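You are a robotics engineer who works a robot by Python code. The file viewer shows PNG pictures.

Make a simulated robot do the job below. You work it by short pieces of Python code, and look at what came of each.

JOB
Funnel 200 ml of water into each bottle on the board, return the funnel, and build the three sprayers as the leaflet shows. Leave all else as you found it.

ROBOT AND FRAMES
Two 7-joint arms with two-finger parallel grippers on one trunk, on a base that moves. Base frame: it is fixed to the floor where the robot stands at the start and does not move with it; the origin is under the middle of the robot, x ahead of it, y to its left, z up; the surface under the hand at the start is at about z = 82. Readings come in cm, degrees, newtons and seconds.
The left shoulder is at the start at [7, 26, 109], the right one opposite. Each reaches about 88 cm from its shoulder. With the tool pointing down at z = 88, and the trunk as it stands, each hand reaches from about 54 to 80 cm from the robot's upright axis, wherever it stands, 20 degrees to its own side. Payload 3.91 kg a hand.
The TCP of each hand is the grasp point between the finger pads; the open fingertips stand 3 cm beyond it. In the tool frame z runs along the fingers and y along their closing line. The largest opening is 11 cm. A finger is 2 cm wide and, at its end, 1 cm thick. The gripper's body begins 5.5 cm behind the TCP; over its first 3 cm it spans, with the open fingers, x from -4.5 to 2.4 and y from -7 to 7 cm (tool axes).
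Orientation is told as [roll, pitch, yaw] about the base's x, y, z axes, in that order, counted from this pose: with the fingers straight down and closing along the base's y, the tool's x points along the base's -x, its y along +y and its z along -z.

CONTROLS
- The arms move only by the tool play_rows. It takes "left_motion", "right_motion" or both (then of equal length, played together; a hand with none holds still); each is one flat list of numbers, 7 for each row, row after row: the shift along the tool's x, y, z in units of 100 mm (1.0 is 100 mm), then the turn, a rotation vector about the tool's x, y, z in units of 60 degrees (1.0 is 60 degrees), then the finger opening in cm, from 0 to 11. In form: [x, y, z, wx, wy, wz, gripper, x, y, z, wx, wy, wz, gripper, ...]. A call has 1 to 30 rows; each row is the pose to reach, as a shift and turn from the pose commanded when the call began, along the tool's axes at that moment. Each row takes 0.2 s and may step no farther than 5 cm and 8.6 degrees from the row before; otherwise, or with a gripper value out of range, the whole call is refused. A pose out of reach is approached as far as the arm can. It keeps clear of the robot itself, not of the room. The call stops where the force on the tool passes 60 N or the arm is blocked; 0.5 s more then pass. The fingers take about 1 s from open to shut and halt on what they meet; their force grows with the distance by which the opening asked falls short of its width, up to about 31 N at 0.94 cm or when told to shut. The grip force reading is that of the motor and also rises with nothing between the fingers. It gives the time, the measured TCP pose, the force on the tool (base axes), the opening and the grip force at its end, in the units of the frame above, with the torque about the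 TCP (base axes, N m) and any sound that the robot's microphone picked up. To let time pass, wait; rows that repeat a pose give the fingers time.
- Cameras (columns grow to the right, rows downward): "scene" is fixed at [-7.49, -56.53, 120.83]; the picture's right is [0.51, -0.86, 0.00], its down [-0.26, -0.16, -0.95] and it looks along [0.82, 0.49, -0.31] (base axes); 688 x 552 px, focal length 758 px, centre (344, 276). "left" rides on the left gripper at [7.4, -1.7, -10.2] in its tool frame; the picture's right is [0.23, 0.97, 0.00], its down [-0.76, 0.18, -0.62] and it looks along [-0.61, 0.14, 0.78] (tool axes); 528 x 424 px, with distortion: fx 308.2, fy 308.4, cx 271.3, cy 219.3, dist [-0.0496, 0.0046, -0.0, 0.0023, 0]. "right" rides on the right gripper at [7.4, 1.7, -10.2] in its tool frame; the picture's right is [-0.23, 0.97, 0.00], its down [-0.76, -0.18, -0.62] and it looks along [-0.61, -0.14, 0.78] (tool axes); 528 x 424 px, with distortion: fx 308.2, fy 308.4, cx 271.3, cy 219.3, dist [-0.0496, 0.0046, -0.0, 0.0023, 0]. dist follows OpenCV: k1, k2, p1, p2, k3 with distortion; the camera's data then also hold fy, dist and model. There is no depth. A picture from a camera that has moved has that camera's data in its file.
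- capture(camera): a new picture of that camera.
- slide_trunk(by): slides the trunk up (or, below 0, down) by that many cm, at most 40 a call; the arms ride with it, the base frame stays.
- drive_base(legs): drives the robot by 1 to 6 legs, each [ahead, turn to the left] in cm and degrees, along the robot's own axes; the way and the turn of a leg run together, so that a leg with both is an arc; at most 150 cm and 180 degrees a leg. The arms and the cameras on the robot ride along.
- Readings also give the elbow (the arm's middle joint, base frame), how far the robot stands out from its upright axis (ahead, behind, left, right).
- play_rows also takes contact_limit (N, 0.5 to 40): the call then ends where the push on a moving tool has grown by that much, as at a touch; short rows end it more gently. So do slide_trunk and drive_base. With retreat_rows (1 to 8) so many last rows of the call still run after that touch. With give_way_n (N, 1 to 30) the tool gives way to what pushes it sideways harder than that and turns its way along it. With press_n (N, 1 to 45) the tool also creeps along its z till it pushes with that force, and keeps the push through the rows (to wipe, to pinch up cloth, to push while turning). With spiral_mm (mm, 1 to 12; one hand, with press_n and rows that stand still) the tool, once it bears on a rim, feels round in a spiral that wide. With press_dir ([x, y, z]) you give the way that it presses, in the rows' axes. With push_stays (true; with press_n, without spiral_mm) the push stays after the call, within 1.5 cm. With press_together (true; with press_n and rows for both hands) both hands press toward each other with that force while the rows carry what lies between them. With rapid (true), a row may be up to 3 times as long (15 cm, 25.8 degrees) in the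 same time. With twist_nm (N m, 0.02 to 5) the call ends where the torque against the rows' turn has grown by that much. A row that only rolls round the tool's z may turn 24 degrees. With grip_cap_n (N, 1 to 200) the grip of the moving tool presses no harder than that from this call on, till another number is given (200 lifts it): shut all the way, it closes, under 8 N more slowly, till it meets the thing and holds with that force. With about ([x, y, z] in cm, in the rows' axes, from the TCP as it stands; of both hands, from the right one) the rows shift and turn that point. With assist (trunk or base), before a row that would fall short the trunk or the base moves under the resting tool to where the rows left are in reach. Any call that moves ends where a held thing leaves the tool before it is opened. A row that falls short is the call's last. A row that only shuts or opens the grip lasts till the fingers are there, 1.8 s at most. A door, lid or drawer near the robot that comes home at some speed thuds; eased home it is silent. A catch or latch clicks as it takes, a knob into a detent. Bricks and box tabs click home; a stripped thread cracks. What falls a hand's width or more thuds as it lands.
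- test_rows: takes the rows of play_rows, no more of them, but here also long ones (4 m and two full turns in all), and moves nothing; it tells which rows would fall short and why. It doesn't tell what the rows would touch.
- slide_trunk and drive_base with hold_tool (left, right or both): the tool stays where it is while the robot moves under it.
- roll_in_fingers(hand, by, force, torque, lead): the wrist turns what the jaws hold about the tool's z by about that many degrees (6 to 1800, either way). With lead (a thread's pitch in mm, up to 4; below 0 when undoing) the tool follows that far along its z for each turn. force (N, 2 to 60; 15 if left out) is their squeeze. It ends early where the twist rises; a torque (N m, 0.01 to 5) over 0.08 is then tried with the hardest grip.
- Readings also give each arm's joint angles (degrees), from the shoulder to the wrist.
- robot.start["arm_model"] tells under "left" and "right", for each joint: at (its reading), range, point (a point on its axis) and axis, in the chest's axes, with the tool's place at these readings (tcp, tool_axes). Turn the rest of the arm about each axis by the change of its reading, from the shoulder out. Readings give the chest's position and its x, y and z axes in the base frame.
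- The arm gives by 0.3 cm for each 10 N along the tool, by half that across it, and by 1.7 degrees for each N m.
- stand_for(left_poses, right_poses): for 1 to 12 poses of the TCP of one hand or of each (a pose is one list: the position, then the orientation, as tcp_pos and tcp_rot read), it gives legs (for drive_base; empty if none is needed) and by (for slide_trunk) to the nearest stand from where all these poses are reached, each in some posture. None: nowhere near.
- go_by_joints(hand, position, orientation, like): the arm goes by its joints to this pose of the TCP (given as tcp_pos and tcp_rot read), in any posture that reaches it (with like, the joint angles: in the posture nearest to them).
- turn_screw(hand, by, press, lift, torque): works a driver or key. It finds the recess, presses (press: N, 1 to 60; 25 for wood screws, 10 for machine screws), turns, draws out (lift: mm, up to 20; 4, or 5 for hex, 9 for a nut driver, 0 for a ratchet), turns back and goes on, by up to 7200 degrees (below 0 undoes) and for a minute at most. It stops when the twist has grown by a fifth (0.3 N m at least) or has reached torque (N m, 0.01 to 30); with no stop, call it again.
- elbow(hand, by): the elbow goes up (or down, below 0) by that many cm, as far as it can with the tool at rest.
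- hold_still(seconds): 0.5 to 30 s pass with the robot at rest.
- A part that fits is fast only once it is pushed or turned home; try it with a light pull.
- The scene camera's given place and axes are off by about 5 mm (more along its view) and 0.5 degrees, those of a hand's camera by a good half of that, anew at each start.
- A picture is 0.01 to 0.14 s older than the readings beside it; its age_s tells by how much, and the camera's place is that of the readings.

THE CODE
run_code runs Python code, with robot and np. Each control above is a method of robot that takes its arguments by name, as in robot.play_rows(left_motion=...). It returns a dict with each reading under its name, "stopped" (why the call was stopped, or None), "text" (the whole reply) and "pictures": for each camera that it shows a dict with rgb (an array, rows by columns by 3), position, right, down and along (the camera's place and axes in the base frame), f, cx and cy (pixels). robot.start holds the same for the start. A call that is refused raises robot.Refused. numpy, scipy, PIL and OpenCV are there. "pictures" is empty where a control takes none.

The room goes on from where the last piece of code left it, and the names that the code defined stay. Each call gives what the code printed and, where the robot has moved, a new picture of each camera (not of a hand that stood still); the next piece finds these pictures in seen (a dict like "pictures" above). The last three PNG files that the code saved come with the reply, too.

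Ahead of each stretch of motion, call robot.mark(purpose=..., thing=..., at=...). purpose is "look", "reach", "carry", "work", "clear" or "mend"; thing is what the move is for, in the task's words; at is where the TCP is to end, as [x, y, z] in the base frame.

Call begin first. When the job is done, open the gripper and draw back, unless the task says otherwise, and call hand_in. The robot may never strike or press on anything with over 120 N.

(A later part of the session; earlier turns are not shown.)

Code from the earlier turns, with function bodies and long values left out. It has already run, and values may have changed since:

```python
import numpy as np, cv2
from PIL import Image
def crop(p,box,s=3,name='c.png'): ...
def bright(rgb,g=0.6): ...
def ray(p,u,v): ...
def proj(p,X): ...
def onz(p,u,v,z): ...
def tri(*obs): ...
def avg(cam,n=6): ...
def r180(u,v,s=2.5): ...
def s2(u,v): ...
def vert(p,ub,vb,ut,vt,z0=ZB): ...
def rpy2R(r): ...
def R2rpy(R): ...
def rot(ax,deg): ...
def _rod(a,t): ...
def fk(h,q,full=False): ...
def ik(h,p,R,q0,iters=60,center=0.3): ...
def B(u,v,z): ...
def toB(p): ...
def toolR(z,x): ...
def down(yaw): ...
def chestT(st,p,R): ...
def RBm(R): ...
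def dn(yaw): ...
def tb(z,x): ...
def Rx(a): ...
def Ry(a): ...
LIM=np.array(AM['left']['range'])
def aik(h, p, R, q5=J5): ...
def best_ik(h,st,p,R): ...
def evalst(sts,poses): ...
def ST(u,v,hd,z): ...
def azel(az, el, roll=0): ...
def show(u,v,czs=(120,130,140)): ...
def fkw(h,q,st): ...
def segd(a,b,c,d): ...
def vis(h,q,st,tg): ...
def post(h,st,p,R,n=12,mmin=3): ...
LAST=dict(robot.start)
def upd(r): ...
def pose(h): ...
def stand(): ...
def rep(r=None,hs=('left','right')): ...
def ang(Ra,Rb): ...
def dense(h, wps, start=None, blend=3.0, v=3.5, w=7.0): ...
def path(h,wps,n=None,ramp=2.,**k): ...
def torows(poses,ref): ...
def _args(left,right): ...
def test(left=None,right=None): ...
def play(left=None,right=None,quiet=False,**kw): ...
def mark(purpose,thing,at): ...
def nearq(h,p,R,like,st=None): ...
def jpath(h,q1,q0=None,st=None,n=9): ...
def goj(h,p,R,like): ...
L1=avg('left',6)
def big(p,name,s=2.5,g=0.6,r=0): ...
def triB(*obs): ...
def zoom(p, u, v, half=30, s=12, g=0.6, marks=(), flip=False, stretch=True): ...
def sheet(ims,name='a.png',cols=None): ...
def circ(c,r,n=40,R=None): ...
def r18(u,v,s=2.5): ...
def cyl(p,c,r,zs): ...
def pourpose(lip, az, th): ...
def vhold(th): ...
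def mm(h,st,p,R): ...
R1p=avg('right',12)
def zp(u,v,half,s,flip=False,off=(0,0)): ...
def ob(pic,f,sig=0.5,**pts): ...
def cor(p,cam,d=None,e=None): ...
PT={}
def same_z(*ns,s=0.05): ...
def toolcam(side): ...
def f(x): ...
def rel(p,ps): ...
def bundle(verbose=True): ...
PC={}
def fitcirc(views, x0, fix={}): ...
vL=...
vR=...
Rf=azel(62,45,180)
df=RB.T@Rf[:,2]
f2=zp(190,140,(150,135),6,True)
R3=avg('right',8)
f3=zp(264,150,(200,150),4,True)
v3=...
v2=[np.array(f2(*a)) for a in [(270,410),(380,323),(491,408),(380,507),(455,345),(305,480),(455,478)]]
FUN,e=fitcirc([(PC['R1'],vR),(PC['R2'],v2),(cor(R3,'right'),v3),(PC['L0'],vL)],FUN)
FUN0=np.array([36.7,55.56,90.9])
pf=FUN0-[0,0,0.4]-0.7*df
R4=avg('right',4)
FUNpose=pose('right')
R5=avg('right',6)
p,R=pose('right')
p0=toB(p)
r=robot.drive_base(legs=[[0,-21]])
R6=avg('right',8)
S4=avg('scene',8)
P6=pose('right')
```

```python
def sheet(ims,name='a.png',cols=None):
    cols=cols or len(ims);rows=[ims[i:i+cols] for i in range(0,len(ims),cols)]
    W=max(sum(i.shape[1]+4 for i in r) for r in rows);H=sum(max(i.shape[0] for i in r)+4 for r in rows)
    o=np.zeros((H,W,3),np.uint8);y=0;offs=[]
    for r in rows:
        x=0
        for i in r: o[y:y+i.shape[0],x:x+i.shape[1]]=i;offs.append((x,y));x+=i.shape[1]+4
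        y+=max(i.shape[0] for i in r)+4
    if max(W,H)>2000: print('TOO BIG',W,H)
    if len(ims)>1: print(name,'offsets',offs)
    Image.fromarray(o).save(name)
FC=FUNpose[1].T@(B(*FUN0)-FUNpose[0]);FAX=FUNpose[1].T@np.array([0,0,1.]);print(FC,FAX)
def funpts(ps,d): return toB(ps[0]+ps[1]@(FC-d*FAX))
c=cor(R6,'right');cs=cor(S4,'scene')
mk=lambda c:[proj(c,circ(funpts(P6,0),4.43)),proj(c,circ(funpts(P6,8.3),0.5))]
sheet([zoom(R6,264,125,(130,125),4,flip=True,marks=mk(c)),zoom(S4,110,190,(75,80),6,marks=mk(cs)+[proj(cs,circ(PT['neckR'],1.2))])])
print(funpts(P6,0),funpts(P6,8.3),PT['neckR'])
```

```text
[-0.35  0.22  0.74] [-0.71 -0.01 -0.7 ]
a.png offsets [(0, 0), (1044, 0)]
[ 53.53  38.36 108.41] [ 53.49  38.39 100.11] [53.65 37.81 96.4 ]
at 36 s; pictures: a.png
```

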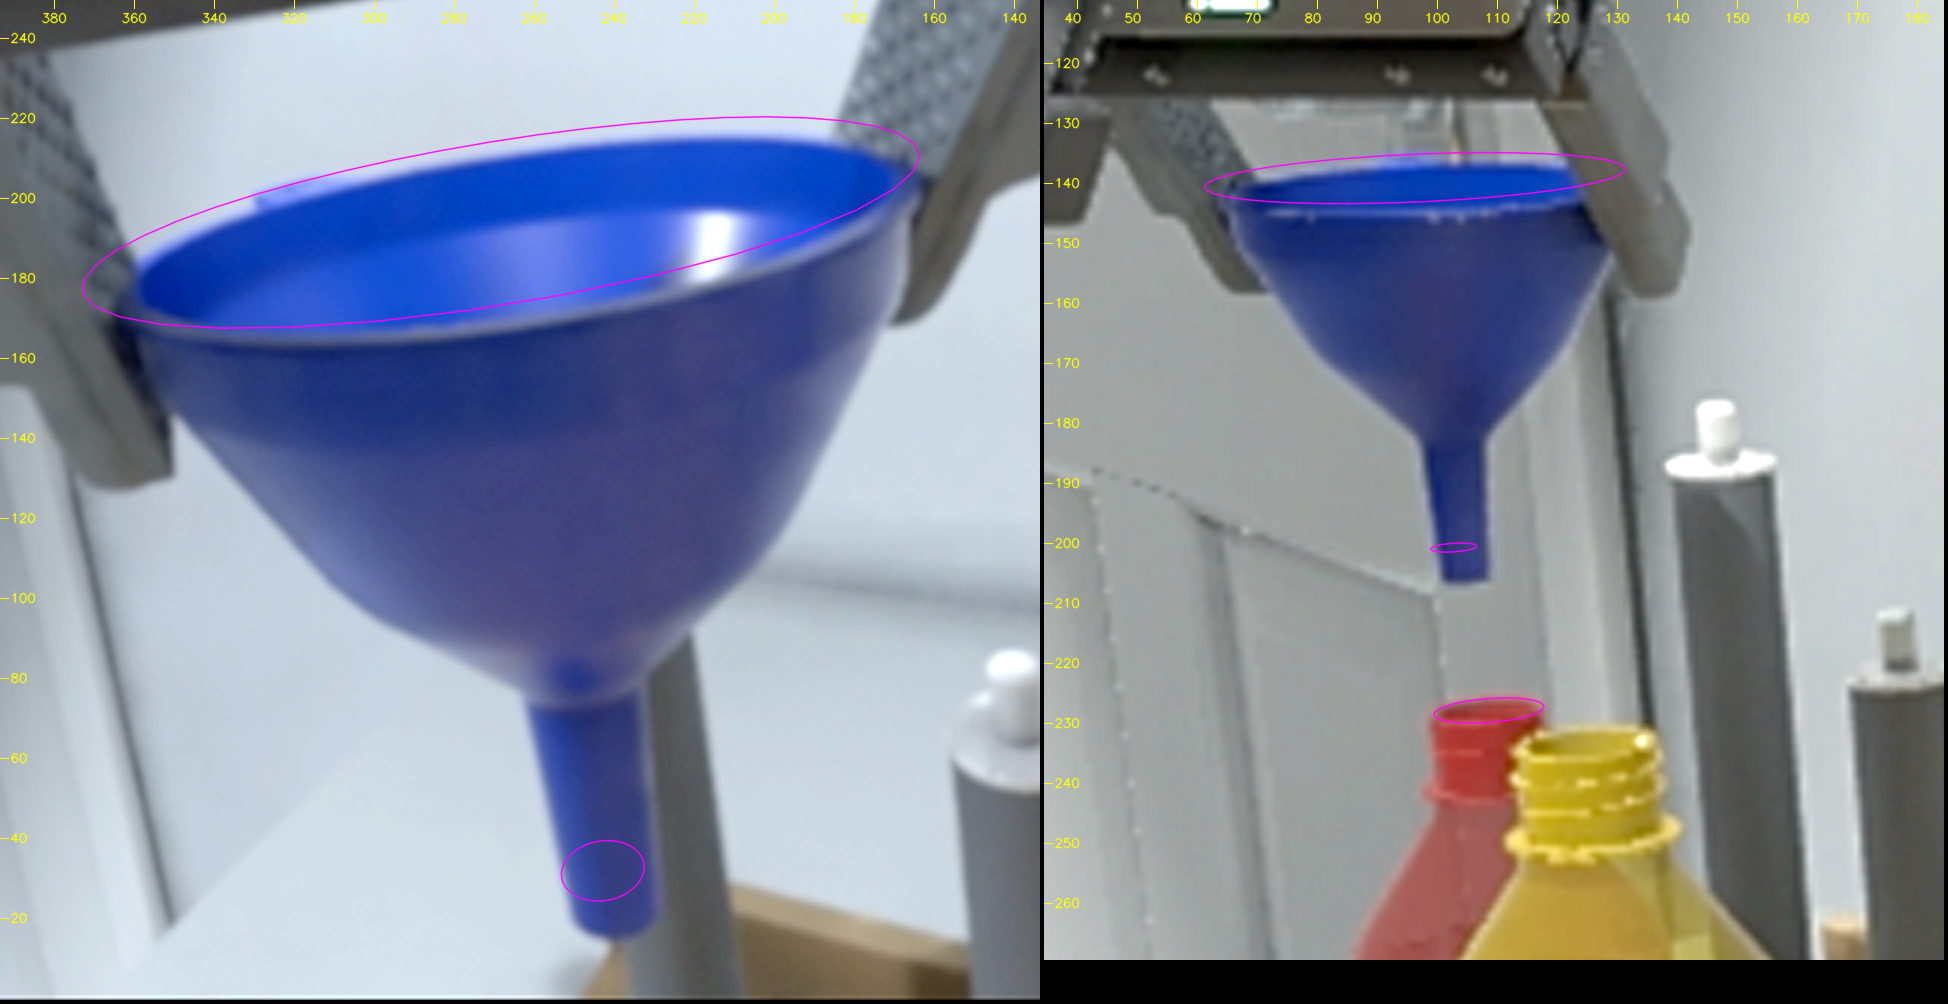

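```python
fz=zp(264,125,(130,125),4,True);fs=zp(110,190,(75,80),6,False,(1044,0))
rim=[np.array(fz(*a)) for a in [(118,300),(180,232),(400,172),(600,143),(750,137),(880,158),(920,195),(800,268),(600,318),(350,347),(180,338)]]
x,e=fitcirc([(c,rim)],[53.5,38.2,108.2,4.4],{3:4.38});print(x,e,'tool',P6[1].T@(B(*x[:3])-P6[0]))
o,d=ray(c,*fz(616,906));t=(B(*x[:3])-o)[:2]@d[:2]/(d[:2]@d[:2]);print('tip hand',toB(o+t*d))
o,d=ray(cs,*fs(1466,579));t=(B(*x[:3])-o)[:2]@d[:2]/(d[:2]@d[:2]);print('tip scene',toB(o+t*d))
FC=np.array([-0.21,0.03,0.88]);FLEN=8.85
def funpose(rim,az):
    R=rot([0,0,1],az-62)@FUNpose[1];return toB(B(*rim)-R@FC),R
print(funpts(P6,0),funpts(P6,FLEN))
pa,Ra_=funpose(PT['neckR']+[0,0,FLEN+0.6],52)
mark('carry','funnel',funpose(PT['neckR']+[0,0,5.5],52)[0])
play(right=path('right',[(pa,Ra_,0)],v=1.5,w=4))
R7=avg('right',6);S5=avg('scene',6);P7=pose('right')
c=cor(R7,'right');cs=cor(S5,'scene')
mk=lambda c:[proj(c,circ(funpts(P7,0),4.38)),proj(c,circ(funpts(P7,FLEN),0.5)),proj(c,circ(PT['neckR'],1.2))]
sheet([zoom(R7,244,60,(60,60),7,flip=True,marks=mk(c)),zoom(S5,110,210,(45,50),9,marks=mk(cs))])
```

```text
[ 53.83  38.37 108.11   4.38] [ 0.7 -3.4 -1.4 -0.5  0.4  2.6 -0.5 -1.4 -0.5  0.3  1. ] tool [-0.3   0.03  1.11]
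tip hand [53.77 38.46 99.35]
tip scene [53.73 38.42 99.33]
[ 53.66  38.22 108.21] [53.61 38.25 99.36]
t 37.6 stopped: None
  > right joints allow a turn about the tool's z of: [180.0, -340.0]
  > the right forearm leant on something, up to 21 N
  right P [ 52.65  37.84 106.24] z [ 0.44  0.56 -0.71] x [-0.42 -0.56 -0.71] F [-0.6 -0.5  0.1] T [-0.03  0.    0.01] w 8.3 15.1 q [ 65.  12. -77.  86. -51. -56. 115.]
  stand [ -0.17   0.79 138.71] hd 35.8
a.png offsets [(0, 0), (844, 0)]
at 38 s; pictures: scene, right, left, a.png
```

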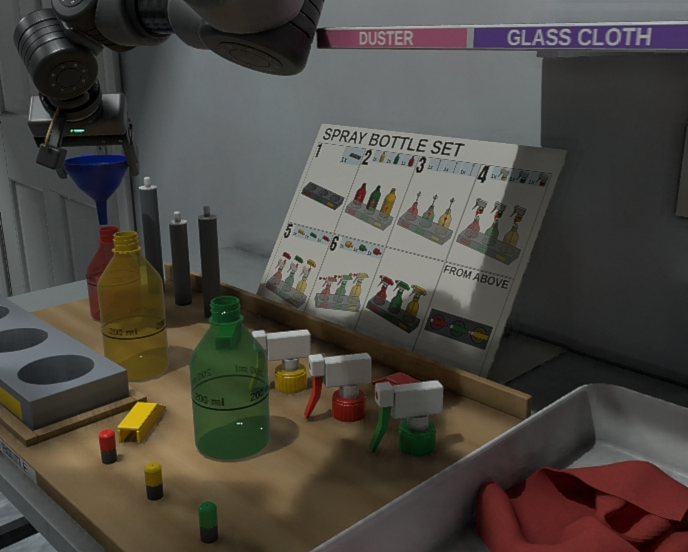

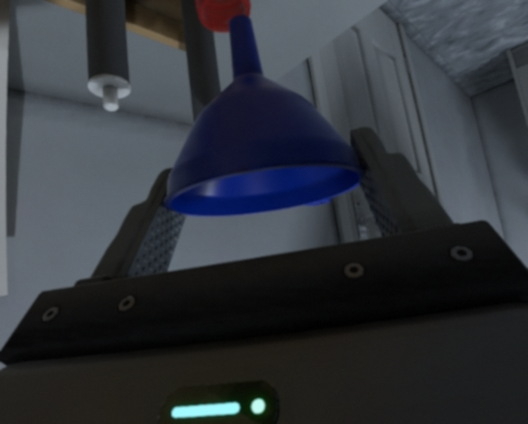

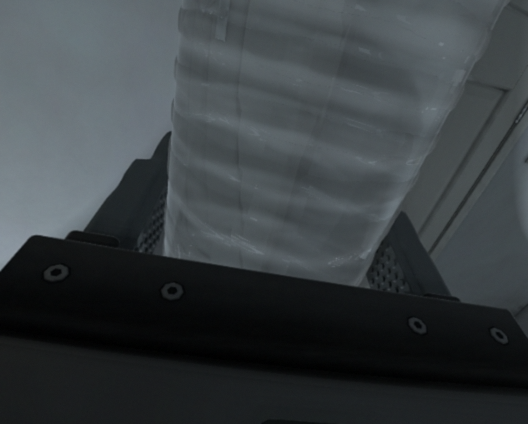

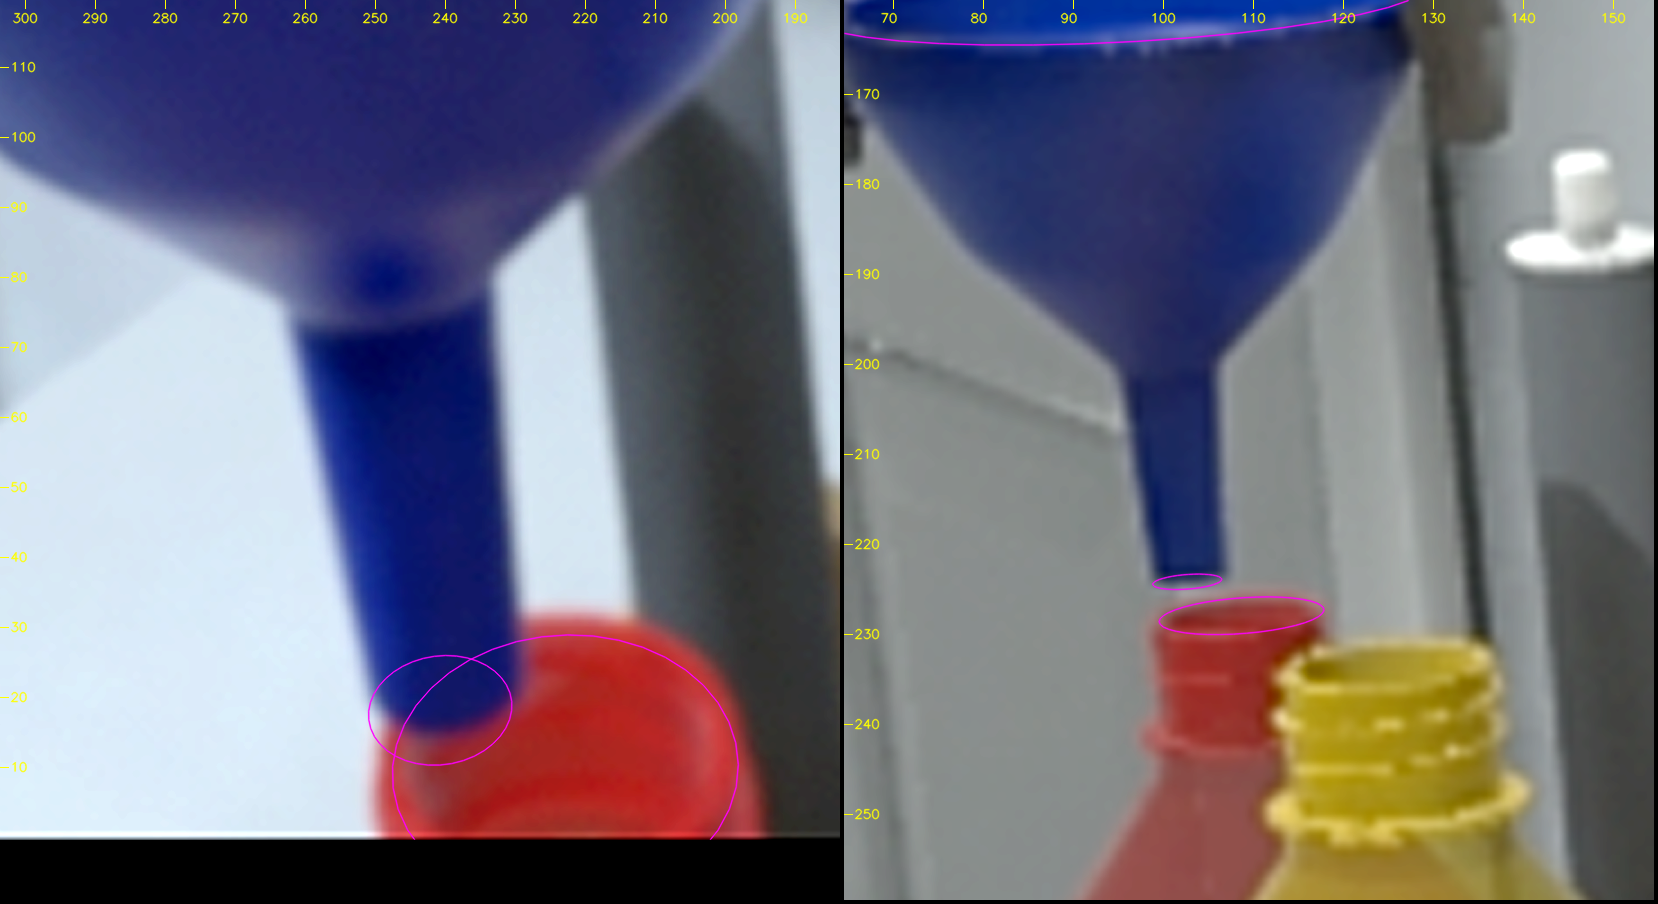

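```python
print('elbow',toB(LAST['right_elbow']),LAST['chest axes'])
for q in ([65,6,-68,82,-67,-66,130],LAST['right_joint angles']):
    p,R,P=fkw('right',q,stand());print(toB(P[1]),toB(P[3]),toB(P[4]),toB(P[5]))
cs=cor(S5,'scene')
for uv in [(317.5,47.5),(317.5,28)]:
    o,d=ray(cs,*uv);print([toB(o+t*d).round(1).tolist() for t in (75,80,85,90)])
print('R1 shelf');
sheet([zoom(R1p,70,270,(70,50),6,flip=True),zoom(L1,45,190,(45,45),8,flip=True),zoom(S5,300,50,(100,50),8)],cols=2)
post('right',stand(),*pose('right'),mmin=5)
```

```text
elbow [ 51.62  -0.84 123.71] [[0.9334, 0.3589, -0.0018], [-0.3589, 0.9334, -0.0053], [-0.0002, 0.0056, 1.0]]
[ 20.74 -16.22 138.71] [ 49.66   3.3  123.74] [ 46.97  26.2  127.82] [ 42.67  29.73 122.43]
[ 20.74 -16.22 138.71] [ 51.71  -0.18 123.71] [ 48.22  22.96 124.64] [ 44.37  27.44 119.64]
[[57.0, -1.5, 120.1], [60.3, 2.2, 120.0], [63.7, 5.9, 120.0], [67.1, 9.6, 119.9]]
[[57.0, -1.6, 121.8], [60.3, 2.1, 121.9], [63.7, 5.8, 122.0], [67.1, 9.5, 122.0]]
R1 shelf
a.png offsets [(0, 0), (844, 0), (0, 724)]
   [  94.    4. -124.   88.  -38.  -37.  153.] m19 elbow [ 51.   6. 140.]
   [  84.   10. -106.   87.  -46.  -44.  139.] m33 elbow [ 53.   3. 134.]
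   [ 72.  12. -87.  87. -50. -51. 124.] m34 elbow [ 53.   1. 127.]
   [ 61.  12. -69.  86. -52. -59. 108.] m32 elbow [ 51.  -1. 121.]
   [ 50.   9. -54.  87. -48. -67.  89.] m32 elbow [ 47.  -1. 116.]
   [ 43.   6. -44.  88. -39. -72.  71.] m29 elbow [ 44.  -2. 113.]
   [ 38.   3. -39.  90. -26. -74.  53.] m26 elbow [ 41.  -2. 110.]
   [ 34.  -0. -36.  90. -12. -76.  34.] m23 elbow [ 38.  -1. 109.]
   [ 31.  -4. -34.  91.   4. -76.  16.] m19 elbow [ 36.  -0. 108.]
   [ 29.  -8. -32.  90.  20. -75.  -2.] m15 elbow [ 33.   1. 107.]
   [ 28. -14. -29.  89.  34. -73. -21.] m9 elbow [ 30.   4. 108.]
at 38 s; pictures: a.png
```

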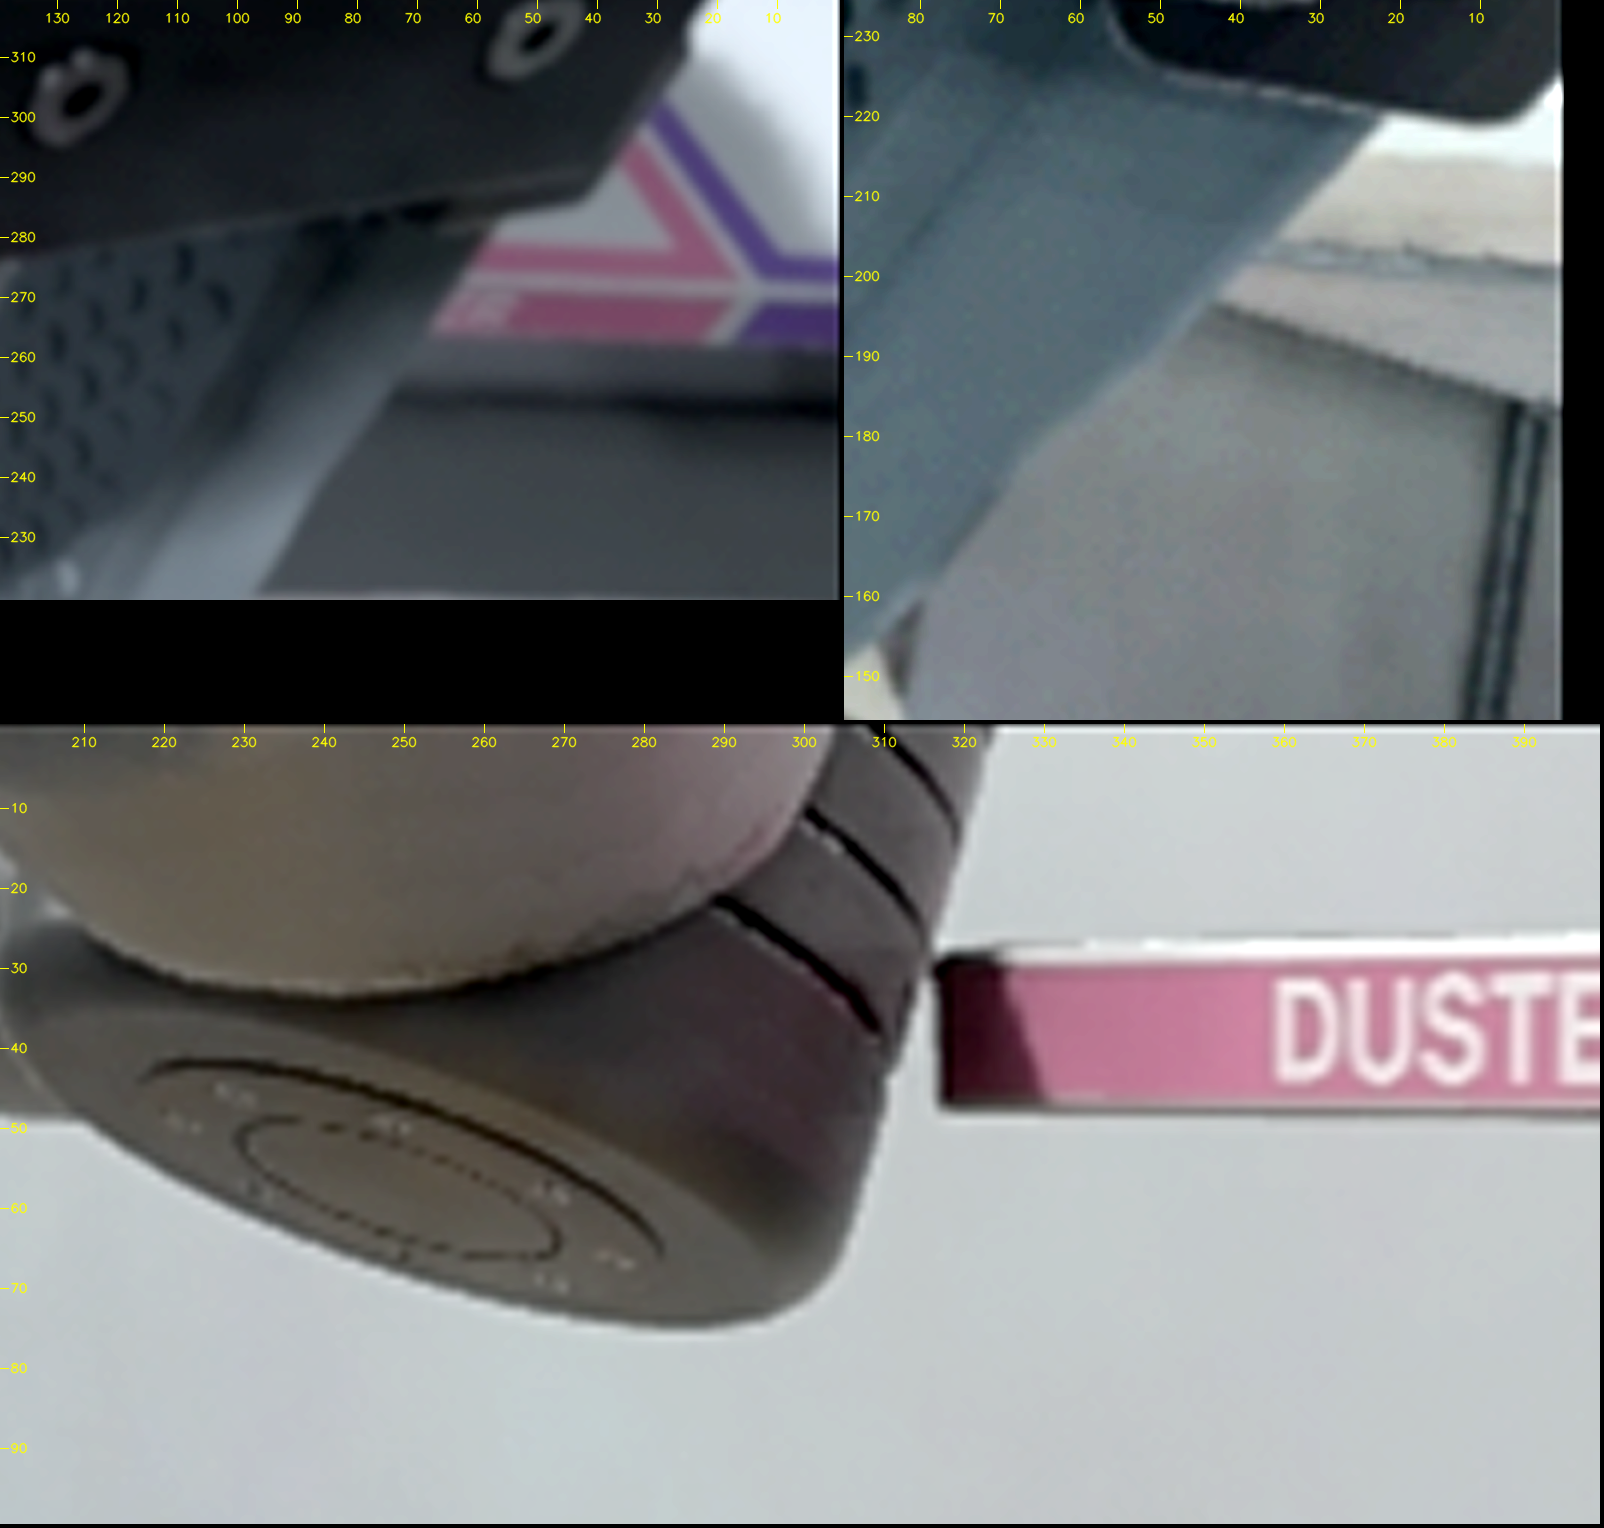

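```python
print('shelf front',triB((cs,470.5,47.5),(PC['R1'],19,262.5)),triB((cs,470,28),(PC['R1'],13.5,270.5)))
mark('mend','right elbow, off the shelf',toB(pose('right')[0]))
r=robot.elbow(hand='right',by=13);rep(r);print('elbow',toB(LAST['right_elbow']))
```

```text
shelf front (array([ 54.11, -21.48, 120.17]), array([0., 0.])) (array([ 54.16, -21.36, 121.6 ]), array([0.06, 0.06]))
t 38.4 stopped: stopped (right hand): the arm was blocked; the commanded pose is now the measured one
  > right hand out of reach, approached as far as the arm can: row 1
  > the right forearm leant on something, up to 39 N
  > stops so far: 1
  > stopped (right hand): the arm was blocked; the commanded pose is now the measured one
  left P [ 23.49  67.08 106.65] z [ 0.96  0.28 -0.08] x [-0.08 -0.03 -1.  ] F [ 0.2  0.4 -9.1] T [-0.01 -0.01  0.  ] w 7.9 21.9 q [ 47.  66. -98.  97.  44.  -5.  69.]
  right P [ 52.62  37.71 106.23] z [ 0.44  0.55 -0.71] x [-0.43 -0.56 -0.71] F [ 0.4 -0.3 -0.8] T [0.05 0.   0.01] w 8.3 14.3 q [ 66.  12. -78.  86. -51. -56. 116.]
  stand [ -0.21   0.63 138.79] hd 35.7
elbow [ 51.95  -0.62 124.07]
at 38 s; pictures: scene
```

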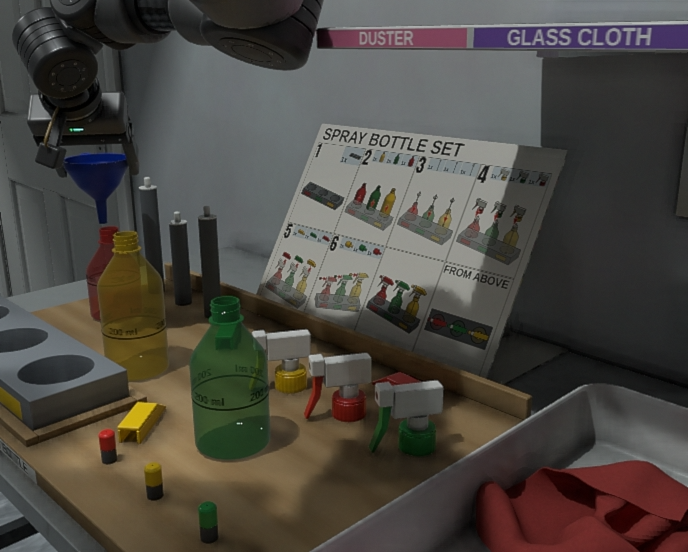

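```python
pa,Ra_=funpose(PT['neckR']+[0,0.3,FLEN+2.2],39)
mark('mend','right elbow, off the shelf',pa)
play(right=path('right',[(pa,Ra_,0)],v=1.5,w=5))
print('elbow',toB(LAST['right_elbow']))
o,d=ray(cs,316.5,28.5);t=(54.13-toB(o)[0])/toB(d)[0];print('corner',toB(o+t*d))
```

```text
t 39.9 stopped: None
  > right joints allow a turn about the tool's z of: [190.0, -360.0]
  > the right forearm leant on something, up to 16 N
  > stops so far: 1
  right P [ 53.3   37.21 107.97] z [ 0.55  0.44 -0.71] x [-0.55 -0.44 -0.71] F [-0.2  0.6 -1.1] T [0.02 0.03 0.02] w 8.3 14.5 q [ 64.   6. -68.  82. -68. -68. 131.]
  stand [ -0.     0.2  138.61] hd 35.7
elbow [ 49.77   2.15 122.99]
corner [ 54.13  -4.55 121.73]
at 40 s; pictures: scene, right, left
```

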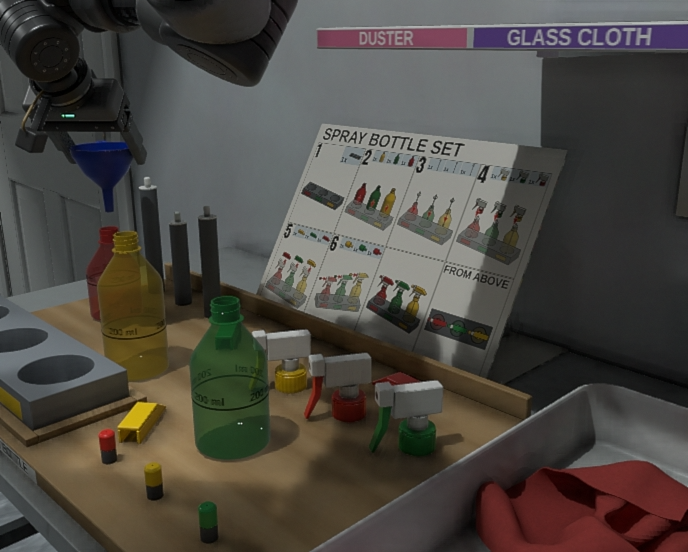

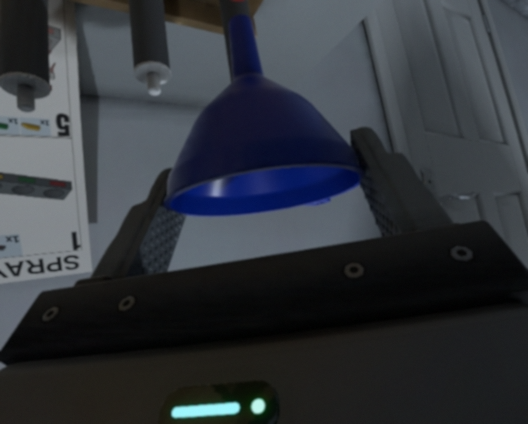

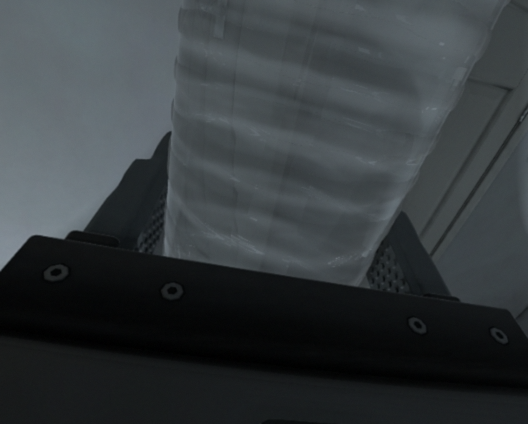

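```python
def sbox(lo,hi):
    lo=np.array(lo,float);hi=np.array(hi,float)
    def f(X):
        d=np.maximum(lo-X,X-hi);return np.linalg.norm(np.maximum(d,0),axis=1)+np.minimum(d.max(1),0)
    return f
def scyl(c,r,z0,z1):
    def f(X):
        d=np.stack([np.hypot(X[:,0]-c[0],X[:,1]-c[1])-r,np.maximum(z0-X[:,2],X[:,2]-z1)],1);return np.linalg.norm(np.maximum(d,0),axis=1)+np.minimum(d.max(1),0)
    return f
def sbottle(top):
    a=scyl(top,1.7,83,top[2]);b=scyl(top,3.6,83,top[2]-5.8);c=scyl(top,2.7,83,top[2]-3.6);return lambda X:np.minimum(np.minimum(a(X),b(X)),c(X))
def sleaf(X):
    # leaflet: slope from (72,82) to (86.4,108.4), v -9..30.5
    n=np.array([-26.4,14.4])/np.hypot(26.4,14.4);d=np.stack([(X[:,0]-72)*n[0]+(X[:,2]-82)*n[1],X[:,2]-108.6,np.maximum(-10-X[:,1],X[:,1]-30.5)],1)
    return np.linalg.norm(np.maximum(d,0),axis=1)+np.minimum(d.max(1),0)
OBST={'shelf':sbox([54,-90,119.5],[92,-4.4,122]),'table':sbox([26.5,-90,78],[90,62.7,82.1]),'board':sbox([28,-21,82],[69,47.6,83.7]),'wall':sbox([89.5,-200,0],[99,300,250]),'rack':sbox([30.7,11.7,83],[41,45.7,87.8]),
 'rail':sbox([67.3,-21,82],[68.8,47.6,86.5]),'leaflet':sleaf,'tray':sbox([28,-60,82],[66,-22.5,91]),'stand':scyl(FUN0,1.7,82,86),
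 'botR':sbottle(PT['neckR']),'botY':sbottle(PT['neckY']),'botG':sbottle(PT['neckG']),
 **{'tube%d'%i:scyl(PT['nub%d'%i],1.35,83,PT['nub%d'%i][2]) for i in (1,2,3)},
 'headY':sbox([52,1,83],[59,5.5,90.6]),'headR':sbox([52,-8.2,83],[59,-3.6,90.6]),'headG':sbox([52,-17.4,83],[59,-12.8,90.6]),
 **{n:scyl(PT[n],0.7,83,86.7) for n in ('nozR','nozY','nozG')}}
def handpts(h,p,R,w):
    hw=7.0
    body=[(x,y,z) for x in (-4.5,-1,2.4) for y in np.linspace(-hw,hw,9) for z in (-5.5,-7,-8.5)]+[(x,y,z) for x in (-4.5,3) for y in (-5,0,5) for z in (-10.5,)]
    fing=[(x,s*(w/2+t),z) for x in (-1,1) for s in (-1,1) for z,th in ((3,.9),(1.5,1.0),(0.5,1.5),(-2,1.7),(-4,2.0)) for t in (0,th)]
    cam=[(7.9,1.7 if h=='right' else -1.7,-11),(6,0,-13.5)]
    X=np.array(body+fing+cam,float)@R.T+p
    return X,np.r_[np.zeros(len(body)+len(fing)),2.3,1.5],['body']*len(body)+['finger']*len(fing)+['cam']*2
def armpts(h,q,st,w):
    p,R,P,A=fk(h,q,True);Rc=rot([0,0,1],st[2]);t=np.array([st[0],st[1],st[3]]);p=Rc@p+t;R=Rc@R;P=P@Rc.T+t;A=A@Rc.T
    X=[];r=[];nm=[]
    for a,b,rr,n,k in [(P[1],P[3],6.3,'upper',9),(P[3]-2.5*A[3],P[3]+2.5*A[3],5.7,'elbow',3),(P[3],P[4],5.5,'fore',7),(P[4]-2*A[4],P[4]+2*A[4],5,'w5',2),(P[5]-2.5*A[5],P[5]+2.5*A[5],5,'w6',3),(P[5],p-12*R[:,2],4.3,'w7',3)]:
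        X+=list(np.linspace(a,b,k));r+=[rr]*k;nm+=[n]*k
    H,hr,hn=handpts(h,p,R,w)
    return toB(np.vstack([X,H])),np.r_[r,hr],nm+hn
def clear(h,q,st,w=11,ignore=()):
    X,r,nm=armpts(h,q,st,w);out={}
    for k,f in OBST.items():
        d=f(X)-r
        for part in set(nm):
            if k in ignore or (part,k) in ignore: continue
            out[(part,k)]=min(dd for dd,n in zip(d,nm) if n==part)
    return out
def track(h,poses,q0=None,st=None):
    st=st or stand();q=np.array(LAST[h+'_joint angles'] if q0 is None else q0,float);out=[]
    for p,R,g in poses:
        Q,mg=aik(h,*chestT(st,p,R))
        if not len(Q): out.append(None);continue
        i=np.argmin(((Q-q)**2).sum(1)+40*np.maximum(0,15-mg))
        q,e,m=Q[i],0,mg[i];out.append(q)
    return out
def check(h,poses,q0=None,st=None,ignore=(),k=4,show=True):
    st=st or stand();qs=track(h,poses,q0,st);best={};jump=0;prev=np.array(LAST[h+'_joint angles'] if q0 is None else q0,float);mm_=99
    for i,(q,ps) in enumerate(zip(qs,poses)):
        if q is None: print('  row',i,'unreachable');continue
        jump=max(jump,np.abs(q-prev).max());prev=q;mm_=min(mm_,np.minimum(q-LIM[:,0],LIM[:,1]-q).min())
        for kk,d in clear(h,q,st,WID[h] if ps[2]<0.01 else ps[2],ignore).items():
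            if d<best.get(kk,(99,))[0]: best[kk]=(d,i)
    if show: print(' check',h,'%d rows'%len(poses),'margin %.0f jump %.0f'%(mm_,jump),'end q',prev.round(),'elbow',toB(fkw(h,prev,st)[2][3]).round(),'|',', '.join('%s/%s %.1f@%d'%(*kk,*v) for kk,v in sorted(best.items(),key=lambda a:a[1][0])[:k]))
    return prev
WID={'left':7.9,'right':8.3}
def post(h,st,p,R,mmin=8,w=None,ignore=()):
    q,mg=aik(h,*chestT(st,p,R));rows=[]
    for qq,m in zip(q,mg):
        if m>mmin and all(np.abs(qq-r[0]).max()>18 for r in rows): rows.append((qq,m))
    for qq,m in sorted(rows,key=lambda r:r[0][2])[:16]:
        c=clear(h,qq,st,w or WID[h],ignore);kk=min(c,key=c.get)
        print('  ',qq.round(),'m%.0f'%m,'elbow',toB(fkw(h,qq,st)[2][3]).round(),'shelf %.1f'%min(v for k,v in c.items() if k[1]=='shelf'),kk,'%.1f'%c[kk])
print('now');post('right',stand(),*pose('right'))
check('right',path('right',[(*funpose(PT['neckR']+[0,0,5.5],39),0)],v=1))
for n,az,hd in (('neckR',39,35.7),('neckY',55,22),('neckG',50,8)):
    p,R=funpose(PT[n]+[0,0,5.5],az);print(n);post('right',ST(0,0,hd,138.7),B(*p),R,mmin=12)
```

```text
now
   [  88.    2. -108.   83.  -60.  -44.  164.] m8 elbow [ 51.   6. 136.] shelf 10.1 ('finger', 'tube2') 8.6
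   [ 77.   6. -90.  82. -66. -55. 151.] m18 elbow [ 51.   4. 130.] shelf 4.9 ('elbow', 'shelf') 4.9
   [ 65.   6. -70.  82. -68. -67. 134.] m16 elbow [ 50.   3. 124.] shelf 2.0 ('upper', 'shelf') 2.0
   [ 56.   5. -56.  83. -63. -76. 115.] m21 elbow [ 48.   1. 119.] shelf 1.5 ('elbow', 'shelf') 1.5
   [ 39.  -3. -52.  87.  40. -82.   9.] m20 elbow [ 39.   1. 111.] shelf 10.5 ('upper', 'botG') 7.0
   [ 40.   0. -52.  89.  22. -83.  27.] m23 elbow [ 40.   0. 111.] shelf 8.5 ('elbow', 'botG') 6.6
   [ 41.   2. -50.  89.   4. -84.  44.] m25 elbow [ 42.  -1. 111.] shelf 7.0 ('elbow', 'botG') 6.6
   [ 50.   4. -49.  85. -50. -80.  97.] m27 elbow [ 46.   1. 116.] shelf 2.5 ('elbow', 'shelf') 2.5
   [ 38.  -8. -49.  84.  56. -79. -10.] m15 elbow [ 36.   3. 110.] shelf 13.3 ('upper', 'botG') 8.4
   [ 43.   3. -48.  89. -15. -83.  61.] m26 elbow [ 43.  -1. 112.] shelf 5.6 ('elbow', 'shelf') 5.6
   [ 45.   4. -48.  88. -34. -82.  79.] m27 elbow [ 44.  -0. 114.] shelf 4.1 ('elbow', 'shelf') 4.1
   [ 35. -15. -41.  82.  66. -72. -28.] m8 elbow [ 33.   6. 110.] shelf 17.3 ('finger', 'tube2') 8.6
 check right 8 rows margin 16 jump 3 end q [ 63.   7. -80.  79. -50. -64. 125.] elbow [ 50.   2. 122.] | upper/shelf 1.1@6, elbow/shelf 1.6@5, fore/shelf 1.9@6, finger/botR 4.0@7
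neckR
   [  81.    1. -110.   78.  -52.  -47.  156.] m16 elbow [ 50.   6. 132.] shelf 7.3 ('finger', 'botR') 4.0
   [ 71.   6. -92.  78. -53. -58. 139.] m29 elbow [ 50.   3. 126.] shelf 2.8 ('elbow', 'shelf') 2.8
   [ 61.   7. -77.  79. -48. -66. 120.] m30 elbow [ 49.   1. 121.] shelf 0.9 ('upper', 'shelf') 0.9
   [ 54.   7. -67.  81. -38. -71. 101.] m30 elbow [ 47.  -1. 117.] shelf 0.6 ('elbow', 'shelf') 0.6
   [ 48.   7. -61.  82. -24. -74.  83.] m30 elbow [ 45.  -2. 114.] shelf 2.3 ('elbow', 'shelf') 2.3
   [ 43.   5. -58.  83.  -9. -76.  64.] m28 elbow [ 43.  -2. 112.] shelf 4.9 ('finger', 'botR') 4.0
   [ 40.   3. -56.  83.   7. -76.  46.] m26 elbow [ 41.  -2. 111.] shelf 7.6 ('finger', 'botR') 4.0
   [ 36.  -0. -53.  82.  23. -75.  28.] m23 elbow [ 39.  -1. 109.] shelf 10.5 ('finger', 'botR') 4.0
   [ 33.  -5. -48.  81.  37. -72.   9.] m18 elbow [ 36.   1. 109.] shelf 13.8 ('finger', 'botR') 4.0
neckY
   [  98.    5. -130.  118.  -33.  -53.  154.] m17 elbow [ 52.  -8. 142.] shelf 9.6 ('finger', 'botY') 4.0
   [  85.   13. -112.  118.  -47.  -56.  145.] m26 elbow [ 53. -13. 134.] shelf 4.3 ('finger', 'botY') 4.0
   [ 71.  17. -93. 117. -60. -59. 136.] m24 elbow [ 52. -16. 127.] shelf -2.0 ('elbow', 'shelf') -2.0
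   [ 58.  17. -74. 116. -72. -63. 128.] m12 elbow [ 49. -17. 120.] shelf -1.8 ('elbow', 'shelf') -1.8
   [ 18.  -4. -49. 117.  68. -86. -49.] m16 elbow [ 27. -12. 104.] shelf 13.4 ('finger', 'botY') 4.0
   [ 14.  -5. -44. 118.  49. -85. -37.] m18 elbow [ 25. -12. 103.] shelf 13.0 ('finger', 'botY') 4.0
   [ 11.  -5. -39. 118.  30. -85. -24.] m18 elbow [ 23. -13. 102.] shelf 12.7 ('finger', 'botY') 4.0
   [  9.  -7. -33. 119.  12. -85. -12.] m16 elbow [ 22. -13. 102.] shelf 12.5 ('finger', 'botY') 4.0
   [  8.  -9. -27. 119.  -6. -85.  -0.] m14 elbow [ 21. -12. 102.] shelf 12.5 ('finger', 'botY') 4.0
   [  8. -11. -20. 119. -25. -85.  12.] m12 elbow [ 20. -11. 102.] shelf 12.5 ('finger', 'botY') 4.0
neckG
at 40 s; pictures: none, as the robot has not moved
```

```python
for n,laz,th in (('neckR',12,82),('neckY',12,86),('neckG',8,91)):
    print(n)
    for hd in ((35.7,) if n=='neckR' else (-5,5,15,25,35.7)):
        st=ST(0,0,hd,138.7);c_=PT[n];tl=np.array([np.cos(np.radians(laz+90)),np.sin(np.radians(laz+90)),0])
        pl,Rl=pourpose(c_+[0,0,8.5]+1.8*tl,laz,th);ml=mm('left',st,pl,Rl)
        for az in ((39,50) if n=='neckR' else (40,60,80,100)):
            p,R=funpose(c_+[0,0,5.5],az);q,mg=aik('right',*chestT(st,B(*p),R),np.radians(np.arange(-84,84.1,4)));res=[]
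            for qq,m in zip(q,mg):
                if m<12: continue
                X,r,nm=armpts('right',qq,st,8.3);cl=min((f(X[:27])-r[:27]).min() for f in OBST.values())
                vv=vis('right',qq,st,B(c_[0],c_[1],89));res.append((min(m/3,cl,vv+3),m,cl,vv,qq))
            if res:
                b=max(res,key=lambda a:a[0]);print('  hd',hd,'L',ml,'az',az,'m%.0f cl%.1f vis%.0f'%b[1:4],b[4].round(),toB(fkw('right',b[4],st)[2][3]).round())
```

```text
neckR
  hd 35.7 L  48 az 39 m27 cl6.1 vis5 [ 41.   4. -57.  83.   0. -76.  54.] [ 42.  -2. 111.]
  hd 35.7 L  48 az 50 m21 cl9.2 vis10 [  88.    3. -124.   83.  -36.  -39.  151.] [ 51.   6. 136.]
neckY
  hd -5 L  11 az 60 m17 cl6.9 vis12 [ 61.  -6. -82.  92. -48. -43.  90.] [ 38. -22. 121.]
  hd -5 L  11 az 80 m13 cl4.6 vis13 [  89.  -10. -120.   89.  -16.  -10.   99.] [ 42. -21. 137.]
  hd -5 L  11 az 100 m13 cl1.6 vis14 [  88.  -10. -120.   79.  -16.   13.   82.] [ 42. -20. 136.]
  hd 5 L  16 az 40 m18 cl10.4 vis4 [ 42.  -5. -61. 100. -64. -78. 100.] [ 35. -17. 112.]
  hd 5 L  16 az 60 m21 cl7.8 vis13 [  89.   -2. -117.  103.  -28.  -39.  124.] [ 46. -18. 136.]
  hd 5 L  16 az 80 m14 cl4.4 vis13 [  98.   -4. -133.   99.   -4.  -18.  110.] [ 46. -17. 142.]
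  hd 5 L  16 az 100 m13 cl1.1 vis14 [  97.   -3. -134.   91.    0.    5.   93.] [ 46. -18. 141.]
  hd 15 L  22 az 40 m16 cl10.4 vis2 [ 38.   2. -82. 109.  68. -89.  -6.] [ 36. -15. 109.]
  hd 15 L  22 az 60 m25 cl7.0 vis13 [  92.    6. -122.  112.  -28.  -46.  132.] [ 50. -15. 138.]
  hd 15 L  22 az 80 m12 cl3.8 vis13 [  98.    7. -135.  109.   -4.  -26.  109.] [ 51. -16. 142.]
  hd 15 L  22 az 100 m15 cl0.8 vis14 [  96.   11. -132.  101.   -4.   -3.   91.] [ 51. -18. 140.]
  hd 25 L  29 az 40 m23 cl9.6 vis5 [ 32.  16. -63. 120.   4. -92.  49.] [ 39. -19. 108.]
  hd 25 L  29 az 60 m19 cl7.0 vis13 [  95.   13. -128.  121.  -28.  -53.  141.] [ 54. -10. 140.]
  hd 25 L  29 az 80 m16 cl2.7 vis13 [  95.   21. -131.  118.   -8.  -34.  106.] [ 55. -16. 140.]
  hd 25 L  29 az 100 m14 cl0.5 vis14 [  96.   24. -133.  111.   -4.  -11.   89.] [ 55. -17. 140.]
  hd 35.7 L  37 az 40 m15 cl7.8 vis2 [ 19.  18. -41. 129. -24. -96.  65.] [ 38. -17. 105.]
  hd 35.7 L  37 az 60 m14 cl5.3 vis13 [  90.   26. -123.  130.  -40.  -62.  147.] [ 58.  -8. 137.]
  hd 35.7 L  37 az 80 m16 cl1.3 vis13 [  92.   36. -131.  127.   -8.  -42.  102.] [ 59. -15. 138.]
  hd 35.7 L  37 az 100 m12 cl0.0 vis14 [  96.   39. -135.  120.   -4.  -18.   86.] [ 59. -17. 140.]
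neckG
  hd -5 L  18 az 40 m21 cl11.0 vis5 [ 50.  21. -74. 123. -60. -61. 108.] [ 32. -40. 116.]
  hd -5 L  18 az 60 m25 cl8.6 vis6 [ 51.  26. -72. 119. -52. -39.  83.] [ 31. -43. 117.]
  hd -5 L  18 az 80 m24 cl5.1 vis11 [  87.   23. -123.  113.  -12.  -12.   80.] [ 39. -42. 135.]
  hd -5 L  18 az 100 m12 cl1.3 vis11 [  94.   16. -135.  103.   -4.   11.   71.] [ 41. -38. 139.]
  hd 5 L  23 az 40 m13 cl9.2 vis4 [  6.   3. -46. 131.  68. -87. -56.] [ 15. -25. 101.]
  hd 5 L  23 az 60 m17 cl7.8 vis4 [ 35.  32. -51. 127. -64. -45.  85.] [ 32. -42. 113.]
  hd 5 L  23 az 80 m23 cl4.2 vis11 [  79.   39. -112.  121.  -20.  -19.   76.] [ 41. -44. 131.]
  hd 5 L  23 az 100 m15 cl0.2 vis11 [  93.   31. -132.  113.   -8.    4.   68.] [ 44. -40. 138.]
  hd 15 L  23 az 80 m15 cl3.6 vis11 [ 63.  54. -94. 129. -28. -25.  73.] [ 42. -45. 127.]
  hd 15 L  23 az 100 m13 cl-0.6 vis11 [  92.   45. -134.  121.   -8.   -3.   65.] [ 47. -40. 138.]
  hd 25 L  22 az 100 m16 cl-1.0 vis11 [  87.   62. -130.  128.  -12.   -7.   61.] [ 49. -42. 136.]
at 40 s; pictures: none, as the robot has not moved
```

```python
mark('mend','right elbow, above the shelf',toB(pose('right')[0]))
r=robot.elbow(hand='right',by=12);rep(r,('right',));print('elbow',toB(LAST['right_elbow']))
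pa,Ra_=funpose(PT['neckR']+[0,0,FLEN+0.3],45);pb,_=funpose(PT['neckR']+[0,0,5.5],45)
check('right',path('right',[(pa,Ra_,0),(pb,Ra_,0)],v=1.2,w=4))
```

```text
t 41.3 stopped: None
  > stops so far: 1
  right P [ 53.45  37.18 107.79] z [ 0.55  0.44 -0.71] x [-0.55 -0.44 -0.71] F [ 0.3  0.4 -0.2] T [ 0.03 -0.    0.02] w 8.3 14.9 q [  86.    3. -104.   83.  -61.  -46.  161.]
  stand [  0.14   0.2  138.91] hd 35.7
elbow [ 51.1    5.62 135.31]
 check right 7 rows margin 15 jump 4 end q [  80.    6. -109.   81.  -46.  -47.  145.] elbow [ 52.   4. 131.] | finger/botR 4.0@6, finger/tube2 4.3@6, elbow/shelf 5.0@6, finger/tube1 6.6@6
at 41 s; pictures: scene
```

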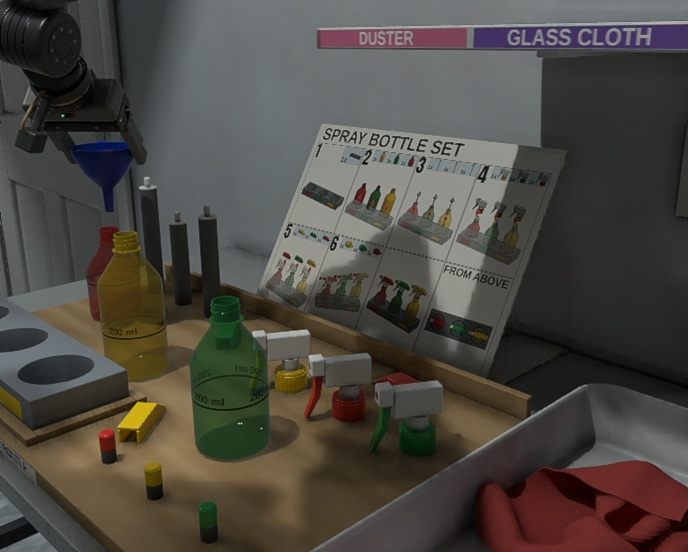

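```python
mark('carry','funnel',pb)
play(right=path('right',[(pa,Ra_,0)],v=1.2,w=4));print('elbow',toB(LAST['right_elbow']))
def funlook(n,name='a.png'):
    Rp=avg('right',4);Sp=avg('scene',4);P_=pose('right');c=cor(Rp,'right');cs=cor(Sp,'scene');t=PT[n] if isinstance(n,str) else n
    mk=lambda c:[proj(c,circ(funpts(P_,0),4.38)),proj(c,circ(funpts(P_,FLEN),0.5)),proj(c,circ(t,1.25))]
    print('tip-neck',funpts(P_,FLEN)-t);u,v=proj(cs,B(*t))
    sheet([zoom(Rp,244,60,(60,60),7,flip=True,marks=mk(c)),zoom(Sp,u,v-15,(45,47),9,marks=mk(cs))],name)
    return Rp,Sp
R8,S6=funlook('neckR')
```

```text
t 42.5 stopped: None
  > right joints allow a turn about the tool's z of: [190.0, -350.0]
  > stops so far: 1
  right P [ 53.06  37.12 106.12] z [ 0.51  0.5  -0.7 ] x [-0.49 -0.5  -0.71] F [ 0.4  0.5 -0.5] T [-0.    0.01 -0.03] w 8.3 14.4 q [  83.    6. -105.   85.  -52.  -47.  149.]
  stand [  0.13   0.23 138.94] hd 35.7
elbow [ 52.2    3.97 133.49]
tip-neck [-0.01 -0.09  0.4 ]
a.png offsets [(0, 0), (844, 0)]
at 42 s; pictures: scene, right, a.png
```

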